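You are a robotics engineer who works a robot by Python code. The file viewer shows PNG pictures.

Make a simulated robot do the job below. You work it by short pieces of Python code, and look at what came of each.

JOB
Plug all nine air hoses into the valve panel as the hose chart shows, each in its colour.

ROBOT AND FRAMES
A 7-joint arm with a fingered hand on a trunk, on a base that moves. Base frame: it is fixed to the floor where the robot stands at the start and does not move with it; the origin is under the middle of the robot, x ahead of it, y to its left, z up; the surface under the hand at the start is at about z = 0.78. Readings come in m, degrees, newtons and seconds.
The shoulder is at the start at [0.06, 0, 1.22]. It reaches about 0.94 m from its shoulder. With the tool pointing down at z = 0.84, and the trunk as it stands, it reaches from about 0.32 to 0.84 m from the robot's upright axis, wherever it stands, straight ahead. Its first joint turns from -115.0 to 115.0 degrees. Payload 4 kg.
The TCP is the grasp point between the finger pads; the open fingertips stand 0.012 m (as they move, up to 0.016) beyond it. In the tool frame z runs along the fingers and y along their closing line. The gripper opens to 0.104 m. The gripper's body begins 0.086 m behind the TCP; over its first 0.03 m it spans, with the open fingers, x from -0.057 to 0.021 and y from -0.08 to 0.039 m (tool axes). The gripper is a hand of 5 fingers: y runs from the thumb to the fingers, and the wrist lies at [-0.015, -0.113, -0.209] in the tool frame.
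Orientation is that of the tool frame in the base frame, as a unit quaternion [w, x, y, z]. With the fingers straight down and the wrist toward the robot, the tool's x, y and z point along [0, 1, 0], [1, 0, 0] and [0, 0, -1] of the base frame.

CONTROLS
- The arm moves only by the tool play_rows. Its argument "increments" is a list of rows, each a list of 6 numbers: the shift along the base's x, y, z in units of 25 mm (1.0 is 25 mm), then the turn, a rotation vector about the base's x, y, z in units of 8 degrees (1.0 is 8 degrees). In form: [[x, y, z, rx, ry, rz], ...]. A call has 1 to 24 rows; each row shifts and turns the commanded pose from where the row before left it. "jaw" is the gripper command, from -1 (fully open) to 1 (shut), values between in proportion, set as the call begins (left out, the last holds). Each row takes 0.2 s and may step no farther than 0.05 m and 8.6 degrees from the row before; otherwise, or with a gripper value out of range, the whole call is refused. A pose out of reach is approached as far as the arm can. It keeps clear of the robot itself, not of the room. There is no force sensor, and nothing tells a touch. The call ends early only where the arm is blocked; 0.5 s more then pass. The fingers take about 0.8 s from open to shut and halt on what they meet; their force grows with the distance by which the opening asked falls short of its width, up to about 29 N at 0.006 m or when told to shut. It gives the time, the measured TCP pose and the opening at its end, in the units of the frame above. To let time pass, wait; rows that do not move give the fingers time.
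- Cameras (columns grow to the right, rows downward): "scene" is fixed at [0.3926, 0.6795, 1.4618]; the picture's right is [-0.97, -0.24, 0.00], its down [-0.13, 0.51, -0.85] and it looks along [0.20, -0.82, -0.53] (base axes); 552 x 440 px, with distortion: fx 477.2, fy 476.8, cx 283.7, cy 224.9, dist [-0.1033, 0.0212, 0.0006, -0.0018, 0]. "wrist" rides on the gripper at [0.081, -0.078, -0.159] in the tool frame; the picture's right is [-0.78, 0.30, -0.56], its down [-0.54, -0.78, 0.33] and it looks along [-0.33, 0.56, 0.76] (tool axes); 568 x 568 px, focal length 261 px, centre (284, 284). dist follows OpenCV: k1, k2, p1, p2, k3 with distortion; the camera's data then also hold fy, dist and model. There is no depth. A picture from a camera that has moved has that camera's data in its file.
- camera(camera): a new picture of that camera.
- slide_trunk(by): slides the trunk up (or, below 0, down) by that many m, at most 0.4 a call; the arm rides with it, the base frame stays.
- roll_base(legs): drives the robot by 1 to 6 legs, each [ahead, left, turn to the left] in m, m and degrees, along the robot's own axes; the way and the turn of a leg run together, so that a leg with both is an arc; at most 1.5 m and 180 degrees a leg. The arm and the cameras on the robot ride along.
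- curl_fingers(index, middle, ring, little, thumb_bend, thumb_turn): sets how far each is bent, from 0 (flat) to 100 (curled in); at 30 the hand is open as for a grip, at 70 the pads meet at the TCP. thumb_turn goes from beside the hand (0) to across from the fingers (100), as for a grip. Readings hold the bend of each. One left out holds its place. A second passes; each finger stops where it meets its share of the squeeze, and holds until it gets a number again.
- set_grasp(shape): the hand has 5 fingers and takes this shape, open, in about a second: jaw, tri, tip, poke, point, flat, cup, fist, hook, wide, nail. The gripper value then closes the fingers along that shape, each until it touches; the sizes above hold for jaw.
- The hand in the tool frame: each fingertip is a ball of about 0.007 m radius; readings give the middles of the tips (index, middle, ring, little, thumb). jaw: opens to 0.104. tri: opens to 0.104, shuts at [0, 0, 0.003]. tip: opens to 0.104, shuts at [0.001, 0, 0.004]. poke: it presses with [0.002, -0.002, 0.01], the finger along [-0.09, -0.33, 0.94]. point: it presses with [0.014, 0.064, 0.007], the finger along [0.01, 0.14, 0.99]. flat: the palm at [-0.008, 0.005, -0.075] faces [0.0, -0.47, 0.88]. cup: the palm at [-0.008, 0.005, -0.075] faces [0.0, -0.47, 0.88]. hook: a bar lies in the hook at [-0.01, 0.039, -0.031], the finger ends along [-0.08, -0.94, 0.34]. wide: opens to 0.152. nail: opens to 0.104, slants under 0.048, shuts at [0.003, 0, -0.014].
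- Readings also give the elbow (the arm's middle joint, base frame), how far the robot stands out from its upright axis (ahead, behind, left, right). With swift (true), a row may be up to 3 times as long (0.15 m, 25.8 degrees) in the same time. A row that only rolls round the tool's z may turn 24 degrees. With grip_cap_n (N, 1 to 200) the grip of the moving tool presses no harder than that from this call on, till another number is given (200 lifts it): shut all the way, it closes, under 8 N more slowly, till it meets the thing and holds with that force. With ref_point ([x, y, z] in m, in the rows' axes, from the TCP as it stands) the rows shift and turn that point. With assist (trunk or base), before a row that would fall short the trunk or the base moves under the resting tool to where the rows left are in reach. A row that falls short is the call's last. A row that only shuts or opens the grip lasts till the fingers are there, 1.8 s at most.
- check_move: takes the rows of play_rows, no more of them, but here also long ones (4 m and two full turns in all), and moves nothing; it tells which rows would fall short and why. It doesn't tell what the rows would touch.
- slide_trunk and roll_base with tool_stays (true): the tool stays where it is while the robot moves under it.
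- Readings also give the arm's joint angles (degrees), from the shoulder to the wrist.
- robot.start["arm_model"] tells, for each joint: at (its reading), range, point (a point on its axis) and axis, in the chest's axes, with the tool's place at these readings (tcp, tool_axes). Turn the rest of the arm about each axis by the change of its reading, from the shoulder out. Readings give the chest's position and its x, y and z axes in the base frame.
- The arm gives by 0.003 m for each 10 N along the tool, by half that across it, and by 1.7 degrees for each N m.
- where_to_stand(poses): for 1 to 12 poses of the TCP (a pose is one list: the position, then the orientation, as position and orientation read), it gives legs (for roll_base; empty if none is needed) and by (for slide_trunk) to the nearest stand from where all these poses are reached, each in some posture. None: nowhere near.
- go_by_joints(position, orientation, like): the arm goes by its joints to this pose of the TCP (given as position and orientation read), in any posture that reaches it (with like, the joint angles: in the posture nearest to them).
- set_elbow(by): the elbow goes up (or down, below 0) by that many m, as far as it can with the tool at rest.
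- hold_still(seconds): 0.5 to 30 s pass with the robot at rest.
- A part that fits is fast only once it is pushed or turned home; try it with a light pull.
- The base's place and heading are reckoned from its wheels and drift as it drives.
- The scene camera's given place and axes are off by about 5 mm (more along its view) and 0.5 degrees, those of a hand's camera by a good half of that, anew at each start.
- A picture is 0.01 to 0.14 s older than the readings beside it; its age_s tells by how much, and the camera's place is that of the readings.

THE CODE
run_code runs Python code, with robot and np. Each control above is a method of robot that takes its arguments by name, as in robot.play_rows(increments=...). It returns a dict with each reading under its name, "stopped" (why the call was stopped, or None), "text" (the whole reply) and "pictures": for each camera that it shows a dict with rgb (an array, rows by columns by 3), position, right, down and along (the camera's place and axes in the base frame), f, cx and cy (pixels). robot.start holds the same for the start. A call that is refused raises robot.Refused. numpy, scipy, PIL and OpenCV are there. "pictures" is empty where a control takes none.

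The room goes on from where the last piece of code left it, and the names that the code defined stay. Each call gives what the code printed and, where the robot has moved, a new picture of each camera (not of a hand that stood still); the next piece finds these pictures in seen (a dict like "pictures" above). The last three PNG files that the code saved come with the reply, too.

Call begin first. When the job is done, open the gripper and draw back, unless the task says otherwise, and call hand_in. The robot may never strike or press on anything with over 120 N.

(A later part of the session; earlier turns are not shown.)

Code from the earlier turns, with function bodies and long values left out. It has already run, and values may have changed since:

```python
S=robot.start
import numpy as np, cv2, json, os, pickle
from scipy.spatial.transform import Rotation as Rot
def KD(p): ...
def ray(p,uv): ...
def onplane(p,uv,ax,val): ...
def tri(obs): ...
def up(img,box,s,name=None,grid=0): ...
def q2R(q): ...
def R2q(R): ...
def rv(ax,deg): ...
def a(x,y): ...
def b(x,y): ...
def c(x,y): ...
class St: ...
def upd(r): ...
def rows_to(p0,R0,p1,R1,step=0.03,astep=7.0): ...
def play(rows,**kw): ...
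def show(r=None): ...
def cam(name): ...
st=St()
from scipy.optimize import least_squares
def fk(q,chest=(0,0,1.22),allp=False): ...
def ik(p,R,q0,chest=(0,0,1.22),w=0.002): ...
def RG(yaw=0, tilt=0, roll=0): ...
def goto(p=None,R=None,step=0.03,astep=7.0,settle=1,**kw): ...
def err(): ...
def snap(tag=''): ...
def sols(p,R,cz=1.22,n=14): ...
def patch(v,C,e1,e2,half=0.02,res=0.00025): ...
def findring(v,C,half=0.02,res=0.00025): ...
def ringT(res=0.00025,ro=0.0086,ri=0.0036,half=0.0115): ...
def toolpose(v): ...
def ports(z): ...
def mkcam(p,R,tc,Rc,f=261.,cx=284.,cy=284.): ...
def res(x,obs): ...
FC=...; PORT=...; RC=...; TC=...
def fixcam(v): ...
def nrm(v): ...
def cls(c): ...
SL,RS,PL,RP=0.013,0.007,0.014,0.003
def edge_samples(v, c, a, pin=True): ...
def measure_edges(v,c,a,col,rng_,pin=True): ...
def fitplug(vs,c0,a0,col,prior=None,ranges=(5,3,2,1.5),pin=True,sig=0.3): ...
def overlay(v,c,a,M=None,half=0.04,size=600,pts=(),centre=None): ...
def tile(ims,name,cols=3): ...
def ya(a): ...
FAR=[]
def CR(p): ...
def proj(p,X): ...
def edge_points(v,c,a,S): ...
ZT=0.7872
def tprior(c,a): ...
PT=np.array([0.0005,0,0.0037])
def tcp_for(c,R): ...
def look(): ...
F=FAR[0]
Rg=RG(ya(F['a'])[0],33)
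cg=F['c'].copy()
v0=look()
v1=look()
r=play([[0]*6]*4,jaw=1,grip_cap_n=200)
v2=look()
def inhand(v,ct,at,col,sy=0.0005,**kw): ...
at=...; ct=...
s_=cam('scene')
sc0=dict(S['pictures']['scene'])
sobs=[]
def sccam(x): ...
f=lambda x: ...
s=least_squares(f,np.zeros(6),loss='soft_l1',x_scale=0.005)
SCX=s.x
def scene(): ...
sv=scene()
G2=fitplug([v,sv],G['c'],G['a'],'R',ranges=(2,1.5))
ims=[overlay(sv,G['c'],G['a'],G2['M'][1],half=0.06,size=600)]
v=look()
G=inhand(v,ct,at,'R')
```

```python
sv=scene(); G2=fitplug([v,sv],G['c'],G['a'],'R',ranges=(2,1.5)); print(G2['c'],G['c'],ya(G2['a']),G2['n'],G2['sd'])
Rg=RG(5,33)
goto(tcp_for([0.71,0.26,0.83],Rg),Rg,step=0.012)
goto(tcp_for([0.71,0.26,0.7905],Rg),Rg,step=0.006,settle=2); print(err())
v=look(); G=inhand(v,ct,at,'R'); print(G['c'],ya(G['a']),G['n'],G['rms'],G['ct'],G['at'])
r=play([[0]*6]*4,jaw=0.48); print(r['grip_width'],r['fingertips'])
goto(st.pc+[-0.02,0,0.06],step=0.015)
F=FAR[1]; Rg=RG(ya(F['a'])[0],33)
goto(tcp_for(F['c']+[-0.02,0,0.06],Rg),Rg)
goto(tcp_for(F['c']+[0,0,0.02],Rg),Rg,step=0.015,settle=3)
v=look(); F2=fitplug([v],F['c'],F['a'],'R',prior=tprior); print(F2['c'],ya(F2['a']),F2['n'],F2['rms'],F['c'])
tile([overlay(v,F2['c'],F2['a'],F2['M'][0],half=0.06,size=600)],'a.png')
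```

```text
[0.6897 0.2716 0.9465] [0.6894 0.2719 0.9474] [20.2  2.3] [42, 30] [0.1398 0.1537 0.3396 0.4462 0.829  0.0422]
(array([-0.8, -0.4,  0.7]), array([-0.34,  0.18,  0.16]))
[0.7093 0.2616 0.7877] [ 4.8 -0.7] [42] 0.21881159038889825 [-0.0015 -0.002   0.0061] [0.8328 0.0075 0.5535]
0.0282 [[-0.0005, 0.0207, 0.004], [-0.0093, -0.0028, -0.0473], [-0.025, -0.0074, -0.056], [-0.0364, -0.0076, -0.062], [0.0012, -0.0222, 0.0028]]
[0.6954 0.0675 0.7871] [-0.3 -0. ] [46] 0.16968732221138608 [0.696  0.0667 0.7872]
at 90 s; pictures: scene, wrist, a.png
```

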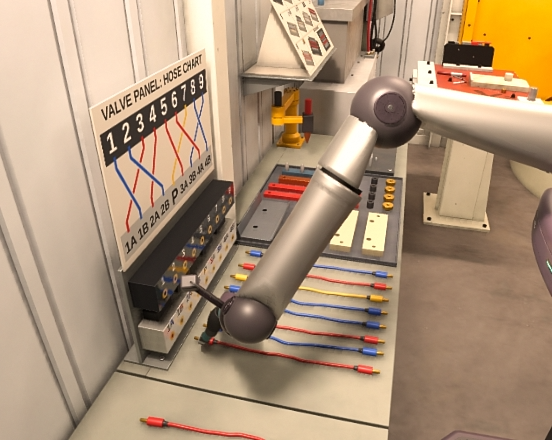

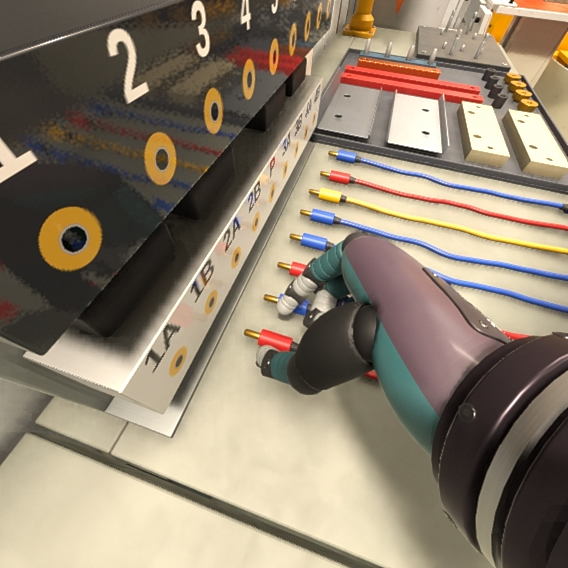

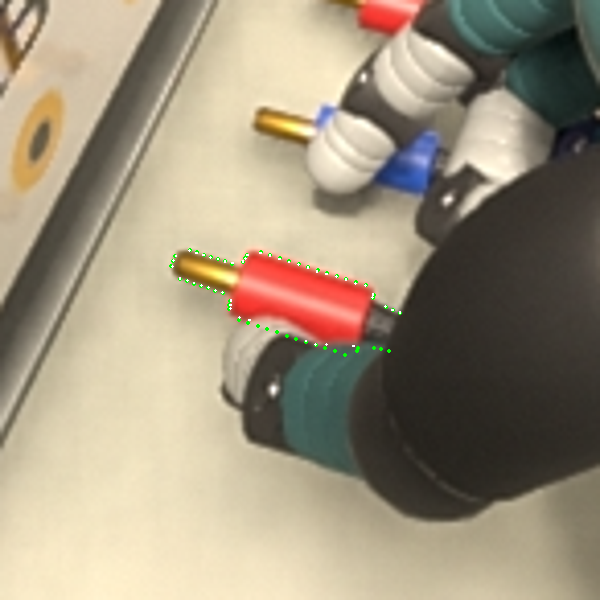

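```python
lib7=r'''
USED=set()
def refine(v,verbose=False):
    ob=[]
    for key,C in PORT.items():
        if key in USED: continue
        if np.linalg.norm(C-v['position'])>0.36: continue
        o=findring(v,C,half=0.016,res=0.0004)
        if o and o[1]>0.82: ob.append((C,o[0],key))
    def mk(x):
        R=Rot.from_rotvec(x[3:]*1e-3).as_matrix()@v['tR']; p=v['tp']+x[:3]*1e-3
        c_=mkcam(p,R,TC,RC,*FC); c_.update(rgb=v['rgb'],tp=p,tR=R,tips=v['tips']); return c_
    if not ob: v['nring']=0; return v
    f=lambda x: np.r_[((proj(mk(x),np.array([o[0] for o in ob]))-np.array([o[1] for o in ob]))/0.2).ravel(),x[:3]/0.6,x[3:]/1.3]
    s=least_squares(f,np.zeros(6),loss='soft_l1'); w=mk(s.x); w['nring']=len(ob); w['dx']=s.x; w['rrms']=np.sqrt(np.mean(s.fun[:-6]**2))*.2
    if verbose: print('refine',len(ob),s.x.round(2),round(w['rrms'],2))
    return w
class H: ct=None; at=None; col='R'
def held(v,sv=None,ranges=(5,3,2,1.5),pin=True):
    R,p=v['tR'],v['tp']; tm=(v['tips'][0]+v['tips'][4])/2
    def pr(c,a):
        c_=R.T@(c-p); a_=R.T@a; d=tm-c_; d=d-(d@a_)*a_
        return [d[1]/0.0005,np.linalg.norm(d)/0.004]
    G=fitplug([v],p+R@H.ct,R@H.at,H.col,prior=pr,ranges=ranges,pin=pin)
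    if sv is not None: G=fitplug([v,sv],G['c'],G['a'],H.col,prior=pr,ranges=(1.5,1.5),pin=pin)
    G['ct']=R.T@(G['c']-p); G['at']=R.T@G['a']; return G
def grasp(c,a,col,tilt=33,dz=0.002,back=0.0):
    Rg=RG(ya(a)[0],tilt); cg=np.array(c)-back*np.array(a); cg[2]=c[2]+dz
    goto(tcp_for(cg,Rg),Rg,step=0.006,settle=2); e=err()[0]
    play([[0]*6]*1,jaw=1,grip_cap_n=6); play([[0]*6]*2)
    play([[0]*6]*4,jaw=1,grip_cap_n=200)
    H.col=col; H.ct=st.Rc.T@(np.array(c)-st.pc); H.at=st.Rc.T@nrm(a)
    goto(st.pc+[0,0,0.012],step=0.006,settle=2)
    v=look(); G=held(v); H.ct,H.at=G['ct'],G['at']
    print('grasp: touch err',e,'width',st.r['grip_width'],'ct',G['ct'],'at',G['at'],G['n'],round(G['rms'],2),'tips',st.r['fingertips'][0],st.r['fingertips'][4])
    return v,G
def align_R(R,at,want=(1,0,0)):
    a=R@at; w=np.cross(a,want); s=np.linalg.norm(w)
    return R if s<1e-9 else rv(w,np.degrees(np.arctan2(s,a@np.array(want))))@R
def pose_tip(X,R): return np.array(X)-R@(H.ct+H.at*(SL+PL))
def meas(key,use_scene=True,pin=True,ranges=(4,2,1.5),tag=''):
    v=refine(look()); sv=scene(); G=held(v,sv if use_scene else None,ranges=ranges,pin=pin)
    G['d']=(G['tip']-PORT[key])*1000; G['v']=v; G['sv']=sv
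    print(tag,'tip-port',G['d'].round(2),'ang',ya(G['a']),'n',G['n'],'rms %.2f'%G['rms'],'rings',v['nring'],'ct',(G['ct']*1000).round(1),'tool-cmd',((v['tp']-st.pc)*1000).round(1))
    return G
def pics(G,key,half=0.035,size=500):
    return [overlay(G['v'],G['c'],G['a'],G['M'][0],half=half,size=size,pts=[PORT[key]],centre=G['tip']-G['a']*0.012),overlay(G['sv'],G['c'],G['a'],G['M'][1] if len(G['M'])>1 else None,half=half,size=size,pts=[PORT[key]],centre=G['tip']-G['a']*0.012)]
'''
open('lib7.py','w').write(lib7); exec(lib7)
v,G=grasp(F['c']*0.5+F2['c']*0.5,F['a'],'R')
key=('b',0); Ri=align_R(RG(0,33),H.at)
p1=pose_tip(PORT[key]+[-0.012,0,0],Ri)
goto([st.pc[0],st.pc[1],p1[2]],step=0.012,settle=0)
goto(p1,Ri,step=0.01,settle=3)
G=meas(key); H.ct,H.at=G['ct'],G['at']; ims=pics(G,key)
Ri=align_R(st.Rc,st.Rc.T@G['a']); 
goto(pose_tip(PORT[key]+[-0.006,0,0],Ri)-(G['v']['tp']-st.pc),Ri,step=0.005,settle=3)
G=meas(key); ims+=pics(G,key); tile(ims,'a.png',2)
```

```text
grasp: touch err [-0.2 -0.1  0.5] width 0.0 ct [-0.003   0.0001  0.0046] at [ 0.8314 -0.028   0.555 ] [7] 0.05 tips [0.0019, 0.0058, 0.0051] [-0.0002, -0.0056, 0.0047]
 tip-port [-11.74   0.55   9.01] ang [ 0.2 -0.9] n [1, 0] rms 9.00 rings 7 ct [ 1.7 -1.3 -2.3] tool-cmd [ 0.2 -0.9  1.1]
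 tip-port [-6.37  0.39  0.21] ang [-0.1 -0.1] n [1, 0] rms 9.00 rings 7 ct [ 1.7 -1.3 -2.3] tool-cmd [-0.2 -0.7  1.4]
at 101 s; pictures: scene, wrist, a.png
```

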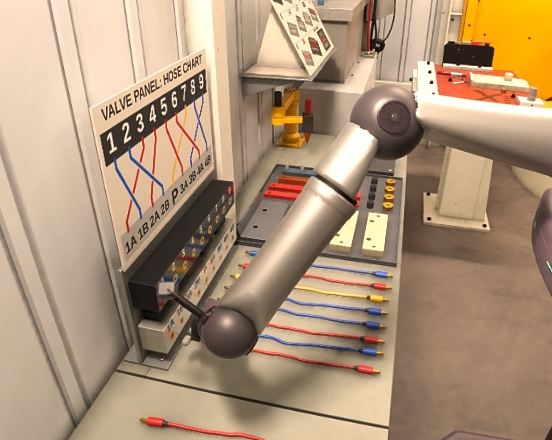

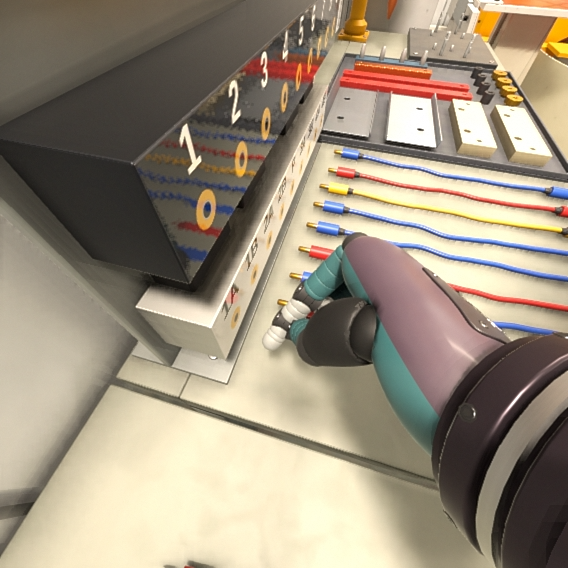

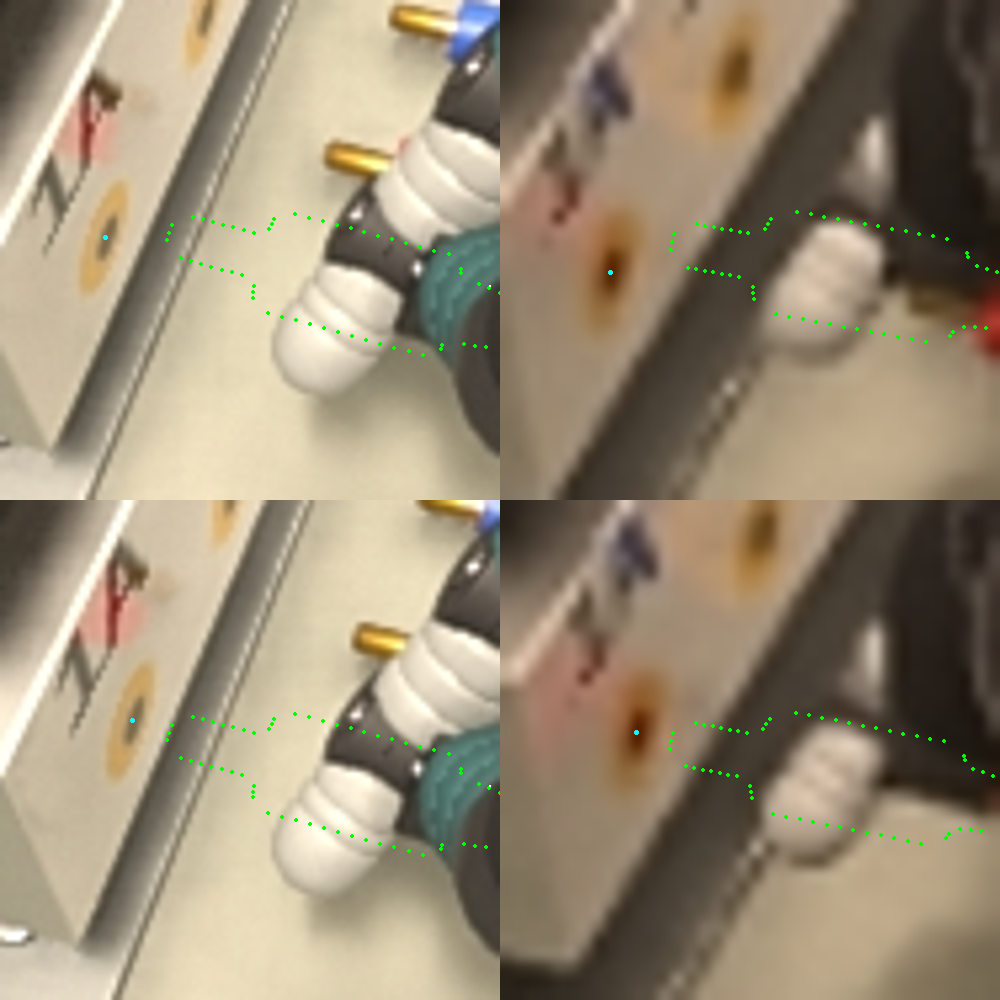

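```python
ims=[overlay(v,F['c'],F['a'],half=0.05,size=600)]
goto(st.pc+[-0.03,0,0.01],RG(0,33),jaw=0.48)
Rg=RG(0,33); goto(tcp_for(F['c']+[0,0,0.025],Rg),Rg,step=0.015,settle=3); print(st.r['fingertips'],st.r['grip_width'])
v=refine(look(),True); F2=fitplug([v],F['c'],F['a'],'R',prior=tprior,ranges=(8,5,3,1.5)); print(F2['c'],ya(F2['a']),F2['n'],F2['rms'],F['c'])
ims.append(overlay(v,F2['c'],F2['a'],F2['M'][0],half=0.05,size=600)); tile(ims,'a.png')
```

```text
[[0.0013, 0.0211, 0.0042], [-0.0085, -0.0042, -0.047], [-0.0249, -0.0074, -0.0558], [-0.0353, -0.0073, -0.0623], [-0.0005, -0.0213, 0.003]] 0.0281
refine 10 [ 0.24 -0.68 -0.18  0.58 -0.14  0.19] 0.08
[0.6954 0.0651 0.7871] [0.1 0.1] [44] 0.2027160335235467 [0.696  0.0667 0.7872]
at 103 s; pictures: scene, wrist, a.png
```

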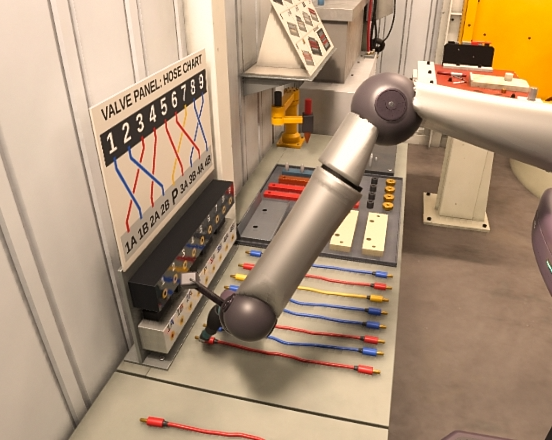

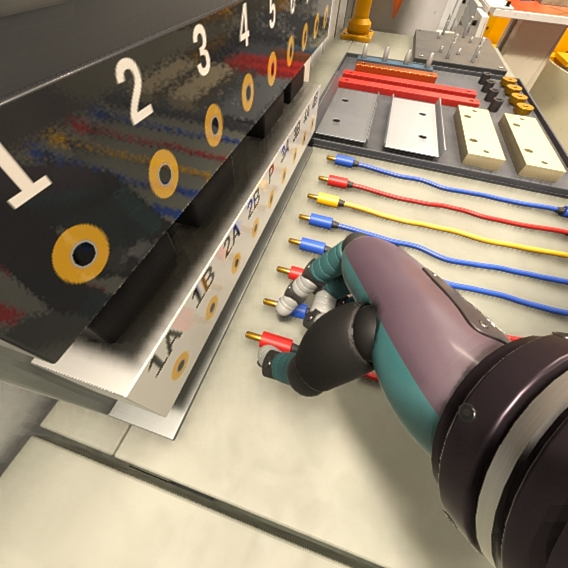

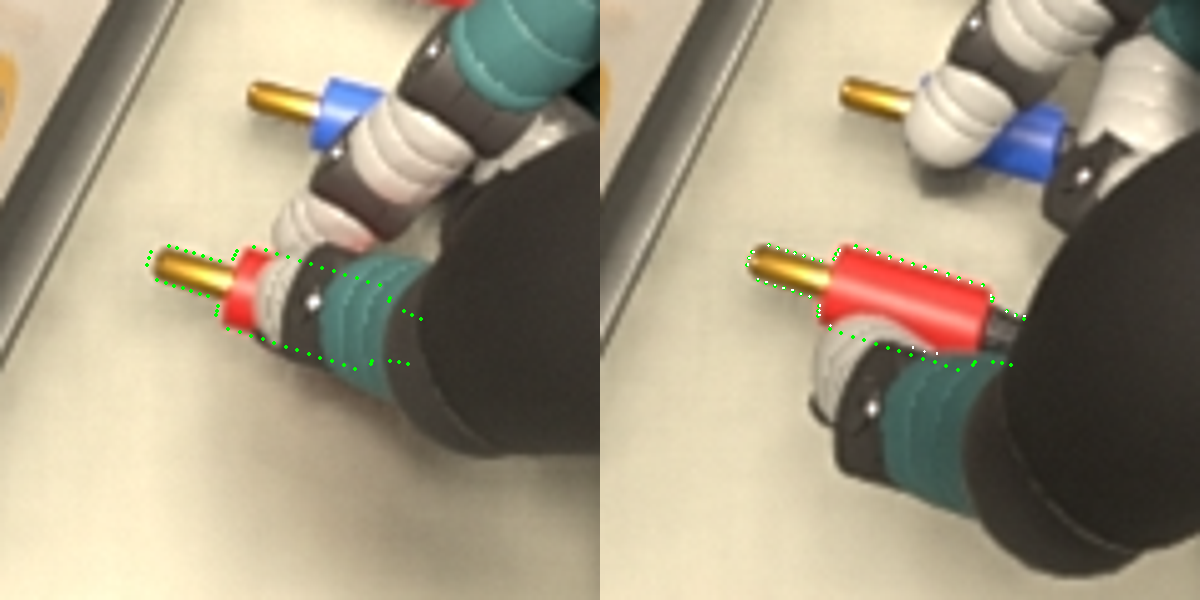

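```python
c_,a_=F2['c'],F2['a']; Rg=RG(ya(a_)[0],33); off=v['tp']-st.pc; print(off)
cg=c_.copy(); cg[2]=ZT+0.0005
goto(tcp_for(cg,Rg)-off*[1,1,0],Rg,step=0.006,settle=3)
ims=[]
def rec(tag):
    v=refine(look()); G=fitplug([v],c_,a_,'R',prior=tprior,ranges=(4,2,1.5))
    print(tag,st.r['t'],st.r['grip_width'],st.r['bend'][0],st.r['bend'][4],v['tips'][0],v['tips'][4],'plug',(v['tR'].T@(G['c']-v['tp'])*1000).round(1),'err',((v['tp']-st.pc)*1000).round(1))
    ims.append(overlay(v,G['c'],G['a'],half=0.03,size=400))
rec('down')
play([[0]*6],jaw=1,grip_cap_n=6); rec('6a')
play([[0]*6]*3); rec('6b')
play([[0]*6]*4,grip_cap_n=12); rec('12')
tile(ims,'a.png',4)
```

```text
[ 0.0003 -0.0013  0.0008]
down 105.6 0.0259 59.0 61.0 [0.0013 0.0211 0.0042] [-0.0005 -0.0213  0.003 ] plug [-0.2  0.8  6.9] err [-0.9 -0.7  2.5]
6a 107.3 0.0054 66.0 67.0 [0.0003 0.0098 0.005 ] [ 0.0013 -0.0123  0.0028] plug [-0.4 -0.5  6.4] err [-0.3 -0.9  2.2]
6b 108.0 0.0053 66.0 67.0 [0.0003 0.0098 0.005 ] [ 0.0013 -0.0123  0.0028] plug [-0.4 -0.5  6.4] err [-0.3 -0.9  2.2]
12 108.9 0.0058 66.0 67.0 [0.0009 0.0105 0.0039] [ 0.0016 -0.0118  0.0032] plug [-0.4 -0.3  6.3] err [-0.3 -0.9  2.1]
at 109 s; pictures: scene, wrist, a.png
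```

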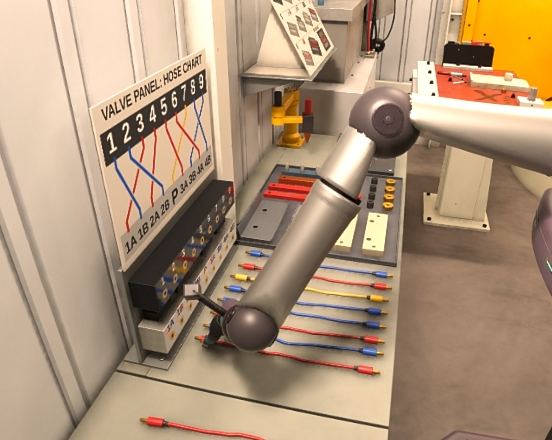

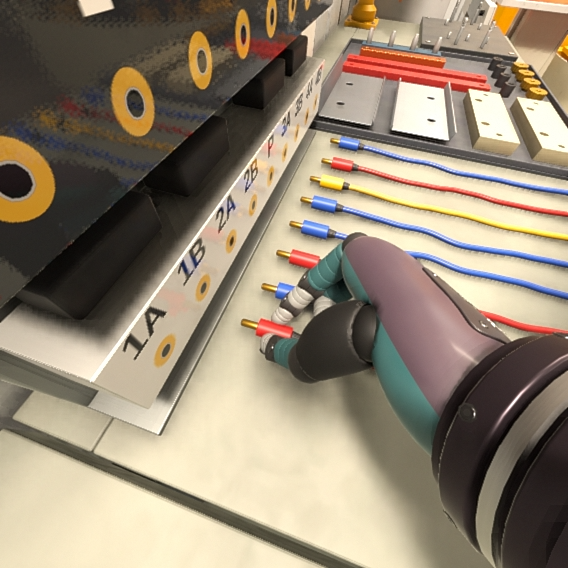

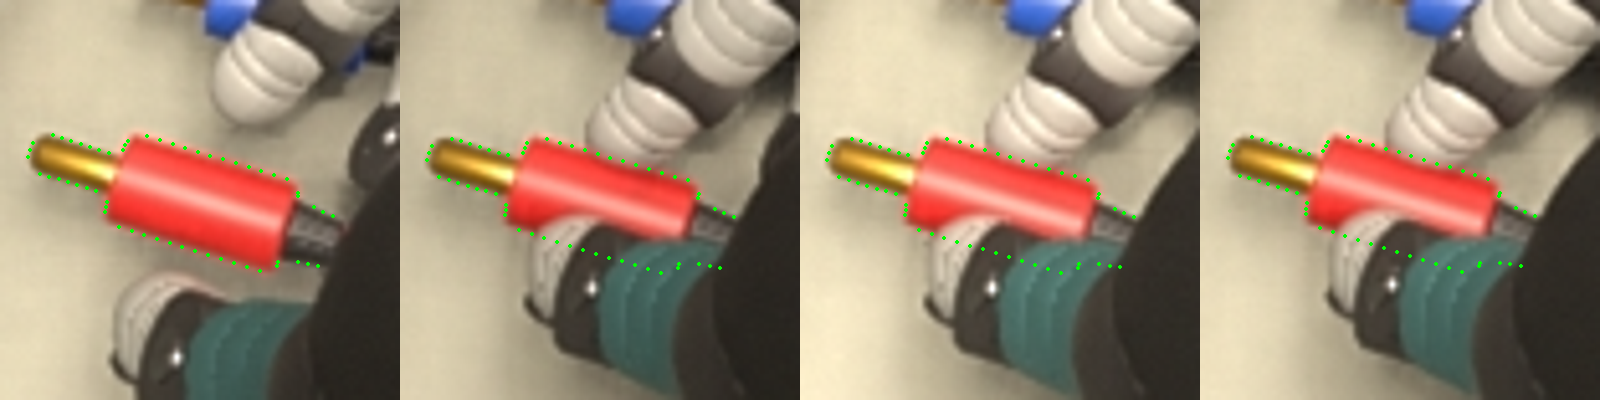

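```python
v=refine(look()); H.col='R'; H.ct=np.array([-0.0004,-0.0003,0.0063]); H.at=v['tR'].T@a_
goto(st.pc+[0,0,0.012],step=0.006,settle=2)
v=look(); G=held(v); print(st.r['grip_width'],G['ct'],G['at'],G['n'],v['tips'][[0,4]])
assert G['n'][0]>25 and st.r['grip_width']>0.003
play([[0]*6]*4,grip_cap_n=200)
v=look(); G=held(v); print(st.r['grip_width'],G['ct'],G['at'],G['n'],v['tips'][[0,4]])
assert G['n'][0]>25 and st.r['grip_width']>0.003
H.ct,H.at=G['ct'],G['at']
key=('b',0); Ri=align_R(RG(0,33),H.at)
p1=pose_tip(PORT[key]+[-0.012,0,0],Ri)
goto([st.pc[0],st.pc[1],p1[2]],step=0.012,settle=0)
goto(p1,Ri,step=0.01,settle=3)
G=meas(key); H.ct,H.at=G['ct'],G['at']; ims=pics(G,key)
assert G['n'][0]>25
Ri=align_R(st.Rc,st.Rc.T@G['a']); 
goto(pose_tip(PORT[key]+[-0.005,0,0],Ri)-(G['v']['tp']-st.pc),Ri,step=0.005,settle=3)
G=meas(key); ims+=pics(G,key); tile(ims,'a.png',2)
```

```text
0.0046 [-0.0008 -0.0006  0.0068] [ 0.8413 -0.015   0.5404] [42] [[ 0.0009  0.0105  0.0039]
 [ 0.0007 -0.0124  0.0034]]
0.0001 [ 0.0008 -0.0004  0.007 ] [0.3074 0.1696 0.9364] [32] [[ 0.002   0.0056  0.0049]
 [-0.003  -0.0078  0.0034]]
Traceback (most recent call last):
  File "code22", line 8, in <module>
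    assert G['n'][0]>25 and st.r['grip_width']>0.003
           ^^^^^^^^^^^^^^^^^^^^^^^^^^^^^^^^^^^^^^^^^
AssertionError
at 112 s; pictures: scene, wrist
```

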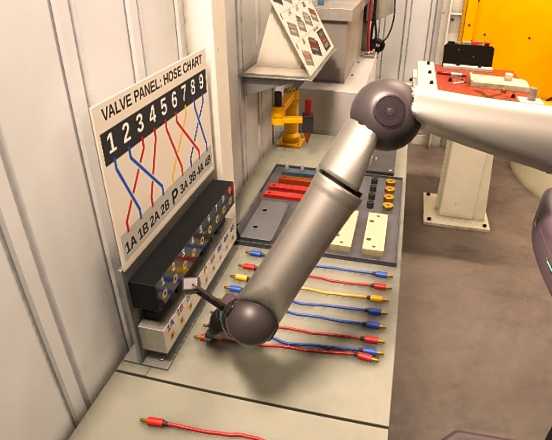

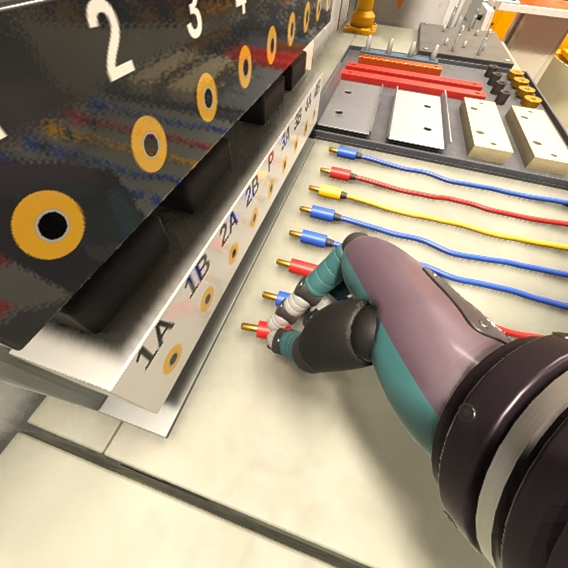

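```python
lib8=r'''
def locate(c,a,col,ranges=(8,5,3,1.5),ref=True):
    v=look()
    if ref: v=refine(v)
    F=fitplug([v],c,a,col,prior=tprior,ranges=ranges); F['v']=v; F['off']=v['tp']-st.pc
    print('locate',F['c'],ya(F['a']),F['n'],round(F['rms'],2),'off',(F['off']*1000).round(1))
    return F
def grasp(F,col,tilt=33,dz=0.0005,back=0.0,cap=10,roll=0):
    c,a=F['c'],nrm(F['a']*[1,1,0]); Rg=RG(ya(a)[0],tilt,roll); cg=c-back*a; cg[2]=c[2]+dz
    p=tcp_for(cg,Rg)-F['off']*[1,1,0]
    goto(p+[0,0,0.015],Rg,step=0.01,settle=0)
    goto(p,Rg,step=0.006,settle=2); e=err()[0]
    play([[0]*6]*1,jaw=1,grip_cap_n=6); play([[0]*6]*1)
    play([[0]*6]*2,grip_cap_n=cap)
    H.col=col; H.ct=PT+np.array([0,-0.0005,0.0028])+back*(Rg.T@a); H.at=Rg.T@a
    goto(st.pc+[0,0,0.012],step=0.006,settle=2)
    v=look(); G=held(v); G['v']=v
    print('grasp: touch err',e,'width',st.r['grip_width'],'ct',(G['ct']*1000).round(1),'ang',ya(G['a']),G['n'],round(G['rms'],2),'tips',v['tips'][0]*1000,v['tips'][4]*1000)
    G['ok']=G['n'][0]>25 and st.r['grip_width']>0.003
    if G['ok']: H.ct,H.at=G['ct'],G['at']
    return G
'''
open('lib8.py','w').write(lib8); exec(lib8)
goto(st.pc+[0,0,0.012],jaw=0.48,settle=3)
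F=locate(c_,a_,'R'); ims=[overlay(F['v'],F['c'],F['a'],F['M'][0],half=0.04,size=500)]
assert F['n'][0]>35
G=grasp(F,'R'); ims.append(overlay(G['v'],G['c'],G['a'],G['M'][0],half=0.04,size=500)); tile(ims,'b.png')
assert G['ok']
key=('b',0); Ri=align_R(RG(0,33),H.at)
p1=pose_tip(PORT[key]+[-0.012,0,0],Ri)
goto([st.pc[0],st.pc[1],p1[2]],step=0.012,settle=0)
goto(p1,Ri,step=0.01,settle=3)
G=meas(key); ims=pics(G,key); tile(ims,'a.png',2)
assert G['n'][0]>25
H.ct,H.at=G['ct'],G['at']
Ri=align_R(st.Rc,st.Rc.T@G['a']); 
goto(pose_tip(PORT[key]+[-0.005,0,0],Ri)-(G['v']['tp']-st.pc),Ri,step=0.005,settle=3)
G=meas(key); ims+=pics(G,key); tile(ims,'a.png',2)
```

```text
locate [0.6968 0.062  0.7871] [-4.1 -0. ] [27] 0.37 off [-0.1 -1.5  0.9]
Traceback (most recent call last):
  File "code23", line 27, in <module>
    assert F['n'][0]>35
           ^^^^^^^^^^^^
AssertionError
at 113 s; pictures: scene, wrist
```

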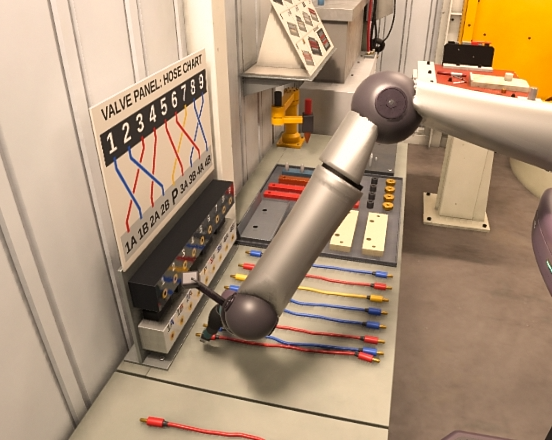

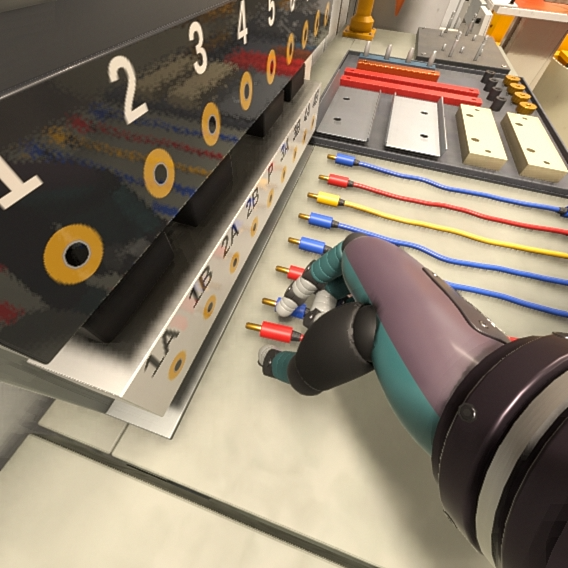

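```python
lib9=r'''
def masks(im):
    r,g,b=[np.maximum(im[...,i].astype(np.float32),1) for i in range(3)]
    R=(r>1.45*g)&(r>1.45*b)&(r>70)&(g<1.5*b+12)
    B=(b>1.2*r)&(b>70)
    Y=(g>1.45*b)&(r>1.6*b)&(r<1.75*g)&(r>=0.95*g)&(r>55)&~R
    K=(np.maximum(np.maximum(r,g),b)<125)&(np.abs(r-b)<35)
    return dict(R=R,B=B,Y=Y,K=K)
def coarse(v,c0,yaw0,col,half=0.05,dyaw=30,z=None,search=0.02,top=1):
    res=0.0005; C=np.array([c0[0],c0[1],ZT if z is None else z]); im,_=patch(v,C,[1,0,0],[0,1,0],half,res); m=masks(im)
    n=60; g=np.arange(-n,n+1)*res; X,Y=np.meshgrid(g,g); best=[]
    for yw in np.arange(yaw0-dyaw,yaw0+dyaw+.1,3):
        cs,sn=np.cos(np.radians(yw)),np.sin(np.radians(yw)); s=X*cs+Y*sn; t=np.abs(-X*sn+Y*cs)
        Ts=((np.abs(s)<0.013)&(t<0.007))*1.0-0.6*((np.abs(s)<0.013)&(t>0.0085)&(t<0.012))-0.7*((np.abs(s)>0.0155)&(np.abs(s)<0.019)&(t<0.007)&((t>0.004)|(s<0)))
        Tp=((s>0.0145)&(s<0.027)&(t<0.003))*2.5
        sc_=cv2.matchTemplate(m[col].astype(np.float32),Ts.astype(np.float32),cv2.TM_CCORR)+cv2.matchTemplate(m['Y'].astype(np.float32),Tp.astype(np.float32),cv2.TM_CCORR)
        o=(sc_.shape[0]-1)/2; gg=(np.arange(sc_.shape[0])-o)*res; sc_[np.hypot(*np.meshgrid(gg,gg))>search]=-1e9
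        j,i=np.unravel_index(sc_.argmax(),sc_.shape); best.append((float(sc_.max())/(Ts.clip(0).sum()+Tp.sum()),C+[gg[i],gg[j],0],np.array([cs,sn,0])))
    return max(best,key=lambda b:b[0])
def locate(c,a,col,ranges=(4,2.5,1.5),ref=True,search=0.018,dyaw=30,prior=tprior):
    v=look()
    if ref: v=refine(v)
    sc_,c,a=coarse(v,c,ya(a)[0],col,half=0.032+search,search=search,dyaw=dyaw)
    F=fitplug([v],c,a,col,prior=prior,ranges=ranges); F['v']=v; F['off']=v['tp']-st.pc
    print('locate %.2f'%sc_,F['c'],ya(F['a']),F['n'],round(F['rms'],2),'off',(F['off']*1000).round(1))
    F['ok']=F['n'][0]>=32 and F['rms']<0.3
    return F
def ov(F,half=0.04,size=500): return overlay(F['v'],F['c'],F['a'],F['M'][0],half=half,size=size)
'''
open('lib9.py','w').write(lib9); exec(lib9)
F=locate(c_,a_,'R'); ims=[ov(F)]; tile(ims,'b.png')
assert F['ok']
G=grasp(F,'R'); ims.append(ov(G)); tile(ims,'b.png')
assert G['ok']
key=('b',0); Ri=align_R(RG(0,33),H.at)
p1=pose_tip(PORT[key]+[-0.012,0,0],Ri)
goto([st.pc[0],st.pc[1],p1[2]],step=0.012,settle=0)
goto(p1,Ri,step=0.01,settle=3)
G=meas(key); ims=pics(G,key); tile(ims,'a.png',2)
assert G['n'][0]>25
H.ct,H.at=G['ct'],G['at']
Ri=align_R(st.Rc,st.Rc.T@G['a']); 
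goto(pose_tip(PORT[key]+[-0.005,0,0],Ri)-(G['v']['tp']-st.pc),Ri,step=0.005,settle=3)
G=meas(key); ims+=pics(G,key); tile(ims,'a.png',2)
```

```text
locate 0.92 [0.697  0.0551 0.7871] [5.1 0.1] [57] 0.17 off [-0.1 -1.5  0.8]
grasp: touch err [-0.6 -0.8  2.9] width 0.0044 ct [-1.1 -1.9  6.1] ang [7.3 1.3] [42] 0.16 tips [0.6 9.7 4.7] [  1.5 -14.6   3.5]
 tip-port [-12.42  -1.18   2.1 ] ang [0.9 3.9] n [42, 27] rms 0.21 rings 6 ct [-1.  -1.7  6.8] tool-cmd [-0.7 -1.4  0.8]
 tip-port [-4.74  1.1   1.16] ang [0.1 1.8] n [42, 25] rms 0.22 rings 0 ct [-1.1 -2.3  6.7] tool-cmd [-0.3 -1.   1.2]
at 124 s; pictures: scene, wrist, b.png, a.png
```

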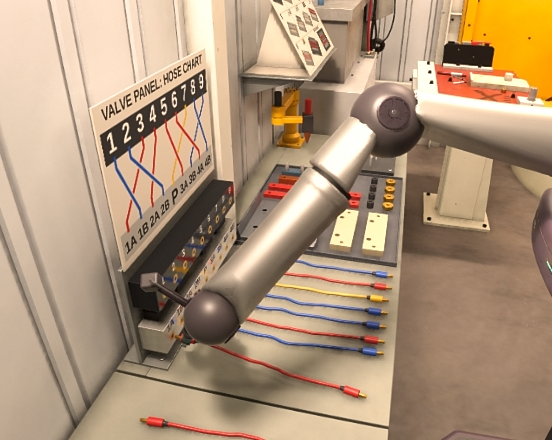

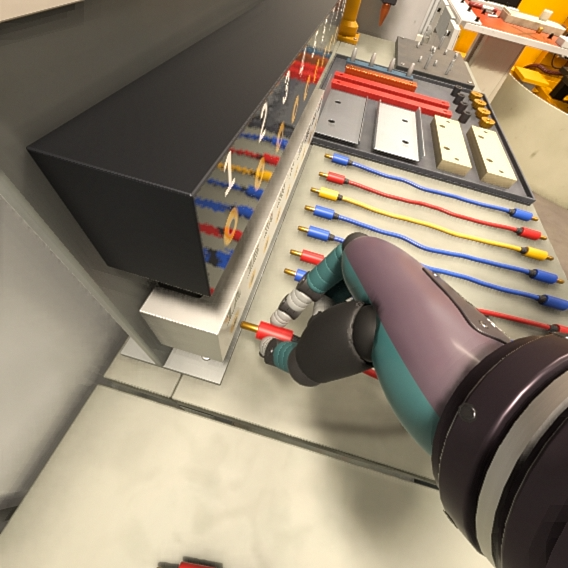

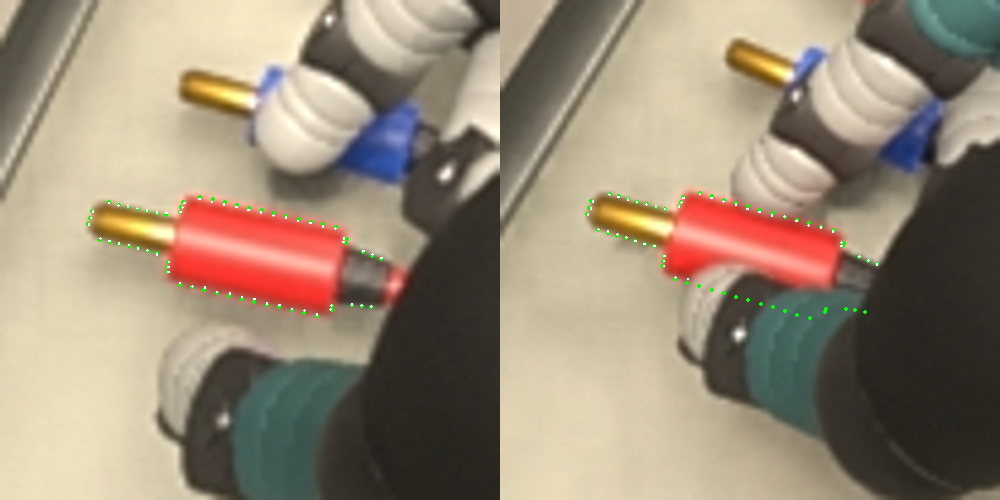

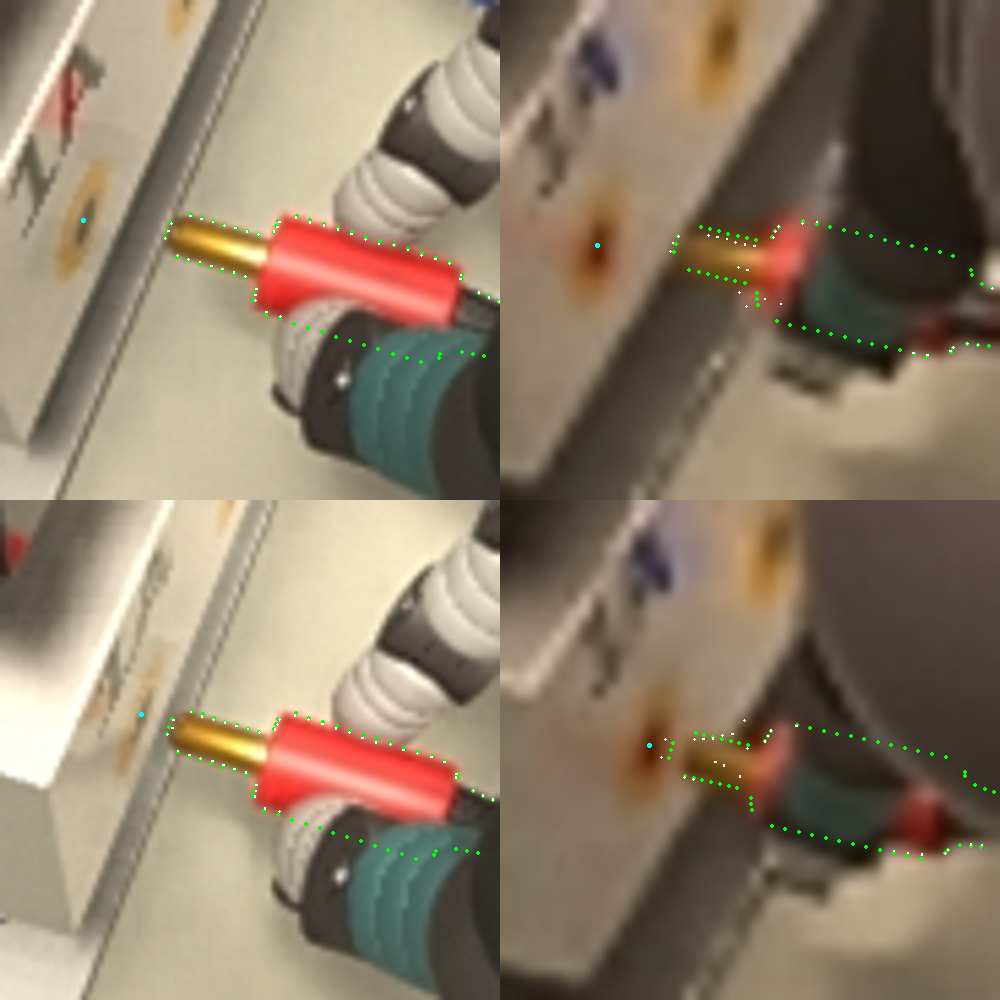

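```python
goto(st.pc+[0.002,-0.0009,-0.0010],step=0.002,settle=2)
G=meas(key,use_scene=False,tag='pre'); ims=pics(G,key,size=400)
for k in range(3):
    goto(st.pc+[0.002,0,0],step=0.001,settle=2)
    G=meas(key,use_scene=False,tag=str(k)); H.ct,H.at=G['ct'],G['at']; ims+=pics(G,key,size=400)
tile(ims[0::2]+ims[1::2],'a.png',4)
```

```text
pre tip-port [-3.07  0.79  0.04] ang [0.3 2.4] n [42] rms 0.14 rings 0 ct [-1.  -2.3  6.7] tool-cmd [-0.7 -0.5  0.7]
0 tip-port [-0.88  0.23 -3.52] ang [-2.2 -2.2] n [40] rms 0.14 rings 0 ct [-1.3 -2.4  6.6] tool-cmd [-0.2  0.  -0.6]
1 tip-port [ 1.12 -1.6  -3.42] ang [-3.2 -2.5] n [41] rms 0.19 rings 0 ct [-1.7 -2.2  7. ] tool-cmd [ 0.  -1.2  0.2]
2 tip-port [ 2.46 -0.65 -3.69] ang [-3.1 -2.6] n [38] rms 0.20 rings 0 ct [-1.9 -2.3  7.2] tool-cmd [-0.5 -0.3  0.2]
at 129 s; pictures: scene, wrist, a.png
```

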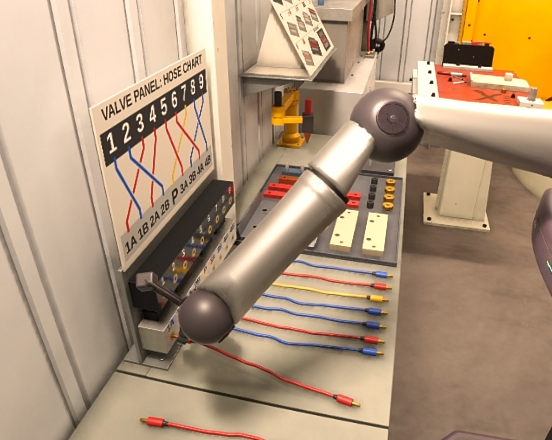

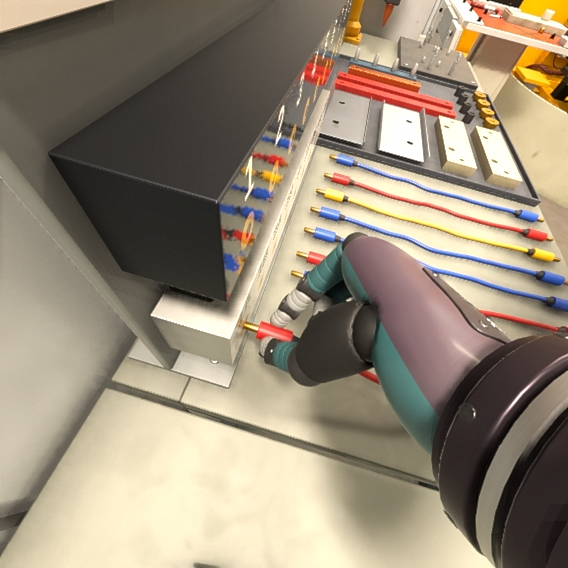

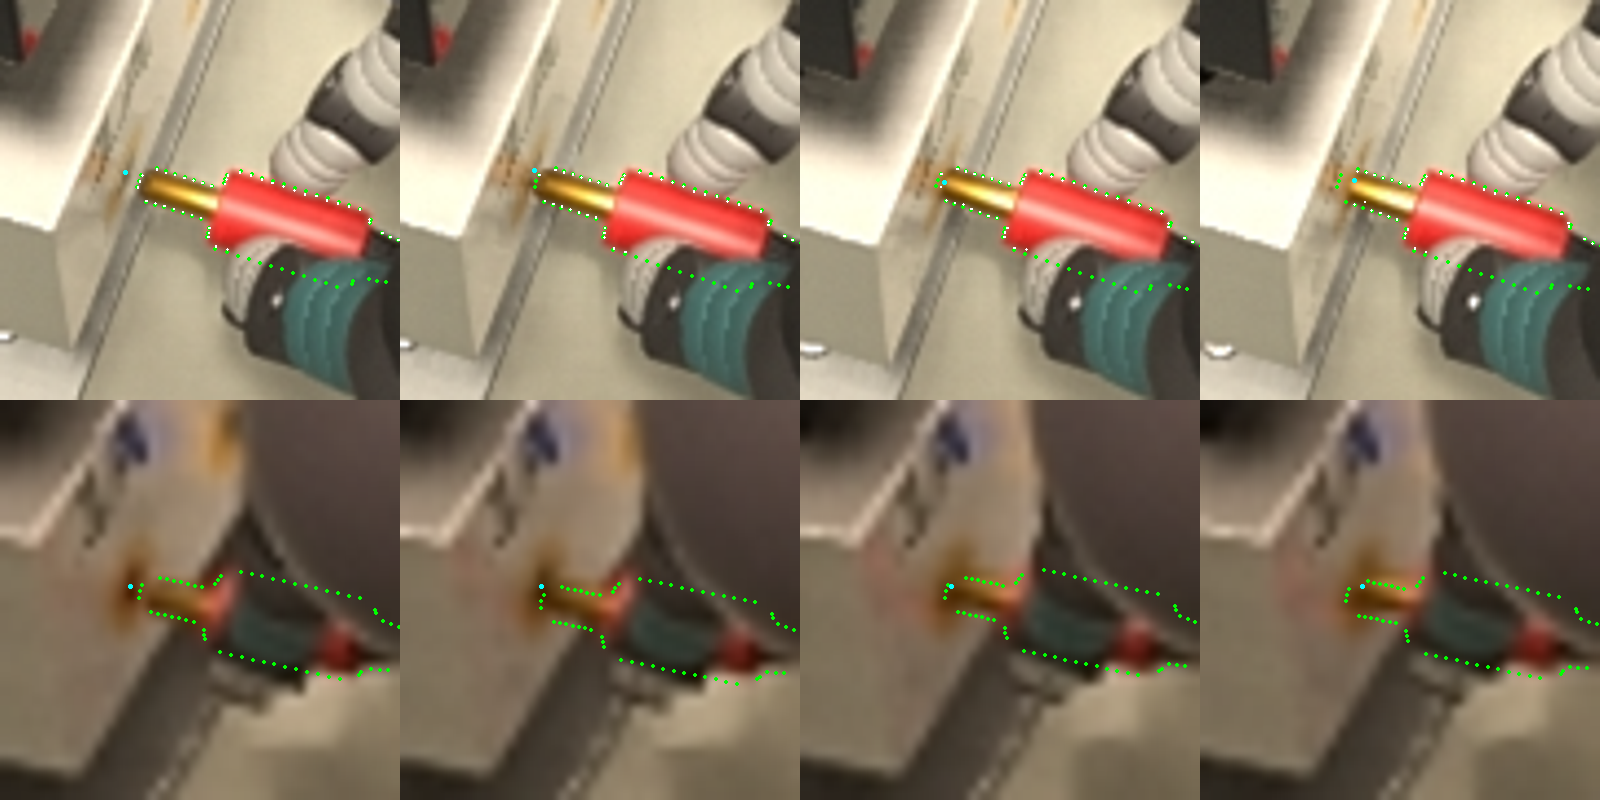

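```python
ims=[]
for k in range(3):
    goto(st.pc+[0.002,0,0],step=0.001,settle=2)
    G=meas(key,use_scene=False,tag=str(k),pin=False); H.ct,H.at=G['ct'],G['at']; ims+=[overlay(G['v'],G['c'],None,half=0.03,size=550,centre=G['c']+G['a']*0.012),overlay(G['sv'],G['c'],None,half=0.03,size=550,centre=G['c']+G['a']*0.012)]
    print(st.r['grip_width'],G['v']['tips'][[0,4]].ravel())
tile(ims[0::2]+ims[1::2],'a.png',3)
```

```text
0 tip-port [3.94 1.04 0.59] ang [1.8 3.3] n [25] rms 0.20 rings 0 ct [-0.7 -2.5  5.8] tool-cmd [-1.6 -1.2 -0. ]
0.0059 [ 0.0027  0.0077  0.0054  0.0007 -0.014   0.0033]
1 tip-port [6.4  1.39 0.99] ang [1.9 3.2] n [25] rms 0.22 rings 0 ct [-0.8 -2.5  5.7] tool-cmd [-0.9 -0.9  0.3]
0.0053 [ 0.0021  0.0082  0.0053  0.0007 -0.014   0.0033]
2 tip-port [8.46 1.15 1.28] ang [1.2 3.6] n [25] rms 0.22 rings 0 ct [-0.9 -2.2  6.3] tool-cmd [-1.1 -0.5  1. ]
0.0055 [ 0.003   0.0077  0.0048  0.0018 -0.0134  0.0028]
at 133 s; pictures: scene, wrist, a.png
```

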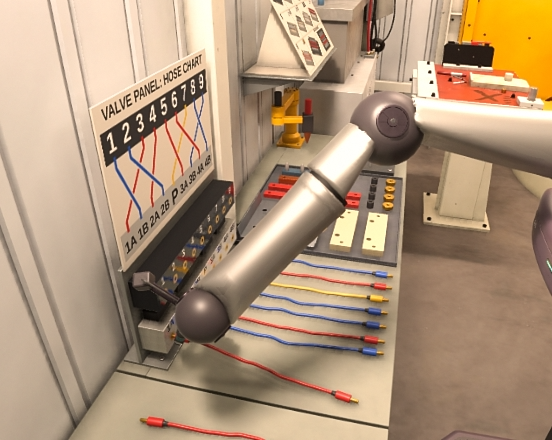

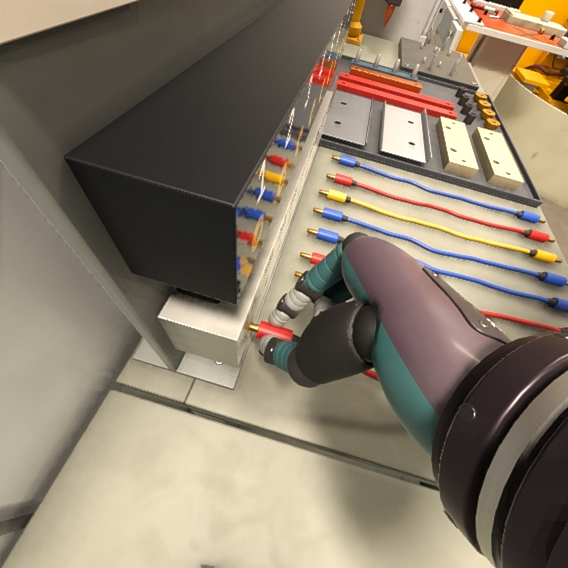

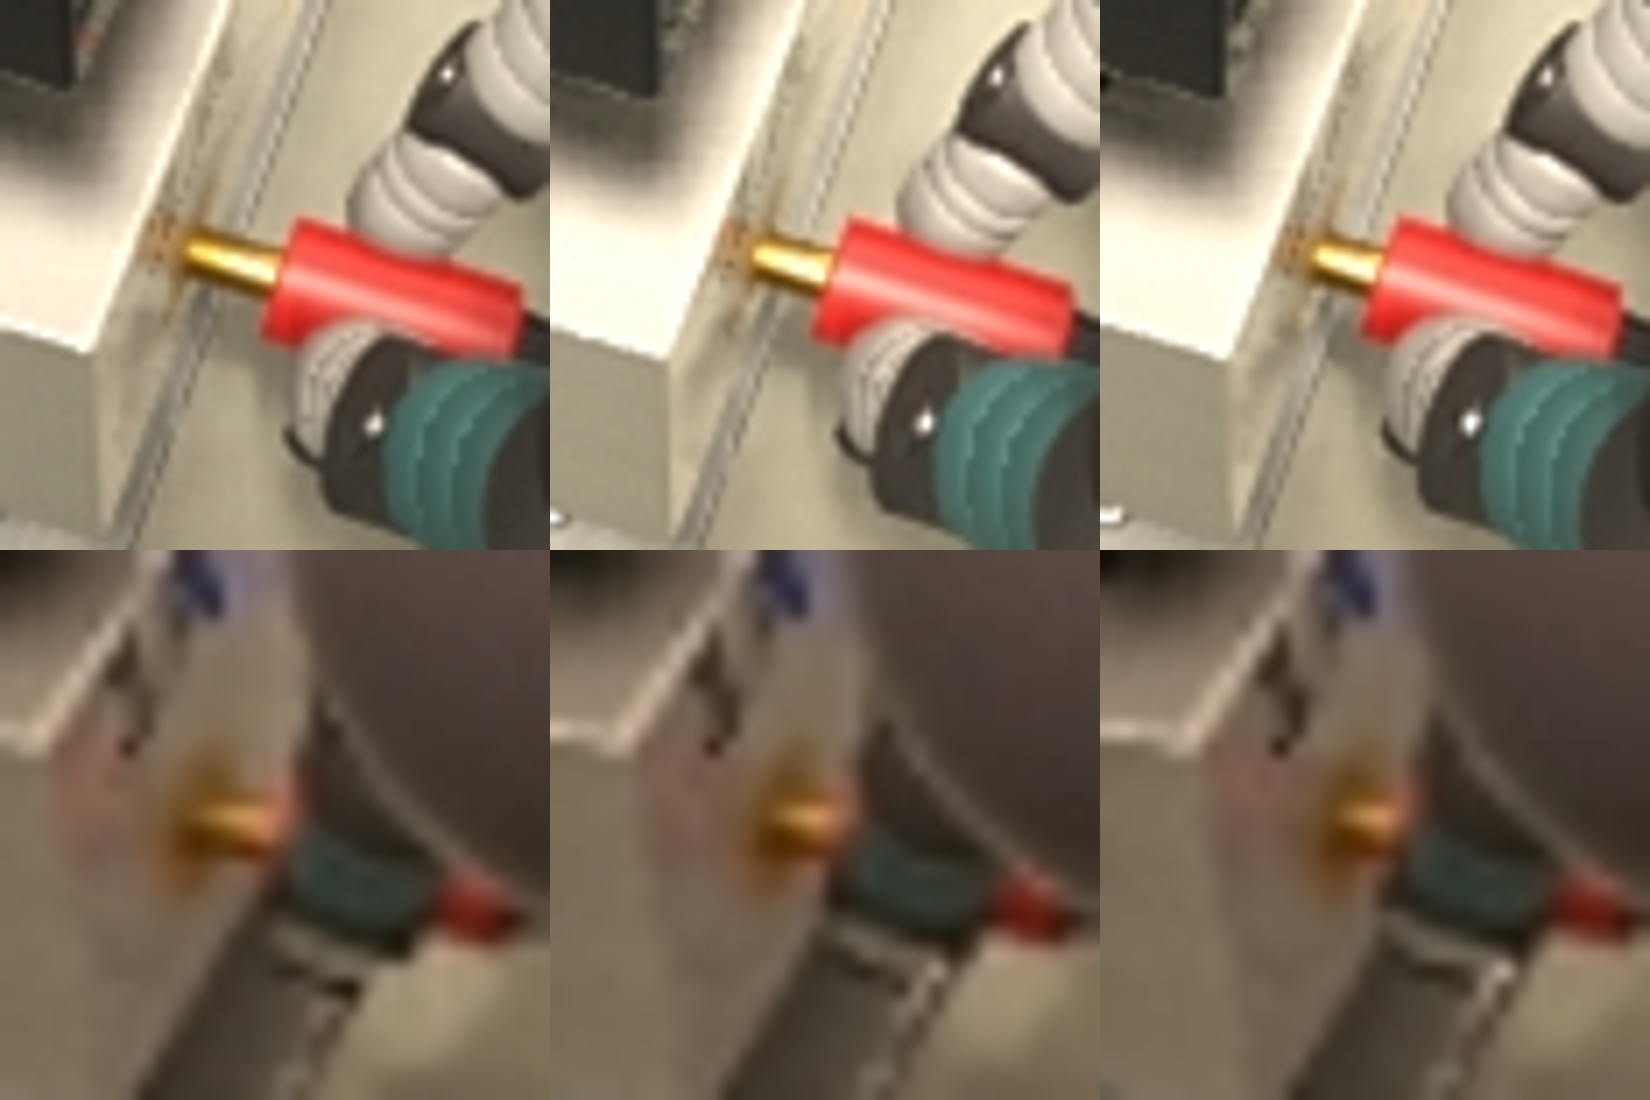

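```python
ims=[]
for k in range(4):
    goto(st.pc+[0.002,0,0],step=0.001,settle=2)
    G=meas(key,use_scene=False,tag=str(k),pin=False); H.ct,H.at=G['ct'],G['at']; ims+=[overlay(G['v'],G['c'],None,half=0.03,size=450,centre=G['c']+G['a']*0.012)]
    print(st.r['grip_width'],G['v']['tips'][[0,4]].ravel())
tile(ims,'a.png',4)
```

```text
0 tip-port [8.68 1.05 0.25] ang [0.5 3.9] n [25] rms 0.21 rings 0 ct [-1.2 -2.2  6.3] tool-cmd [-2.6 -0.3 -0. ]
0.0051 [ 0.0012  0.008   0.0047  0.0018 -0.0134  0.0028]
1 tip-port [10.1   1.54  1.92] ang [0.3 3.6] n [24] rms 0.23 rings 0 ct [-1.3 -2.8  5. ] tool-cmd [-2.5 -0.3  0.6]
0.0051 [ 0.0012  0.008   0.0047  0.0015 -0.0143  0.0025]
2 tip-port [10.12  0.32 -2.12] ang [-2.  -4.1] n [22] rms 0.23 rings 0 ct [-3.  -2.8  4.4] tool-cmd [-2.6 -0.5  0.5]
0.005 [ 0.0012  0.008   0.0047  0.0015 -0.0143  0.0025]
3 tip-port [11.27  1.15 -0.41] ang [0.6 2.7] n [21] rms 0.21 rings 0 ct [-4.3 -1.9  5.8] tool-cmd [-2.9 -0.   0.9]
0.0048 [ 0.0012  0.008   0.0047  0.0009 -0.0122  0.0032]
at 137 s; pictures: scene, wrist, a.png
```

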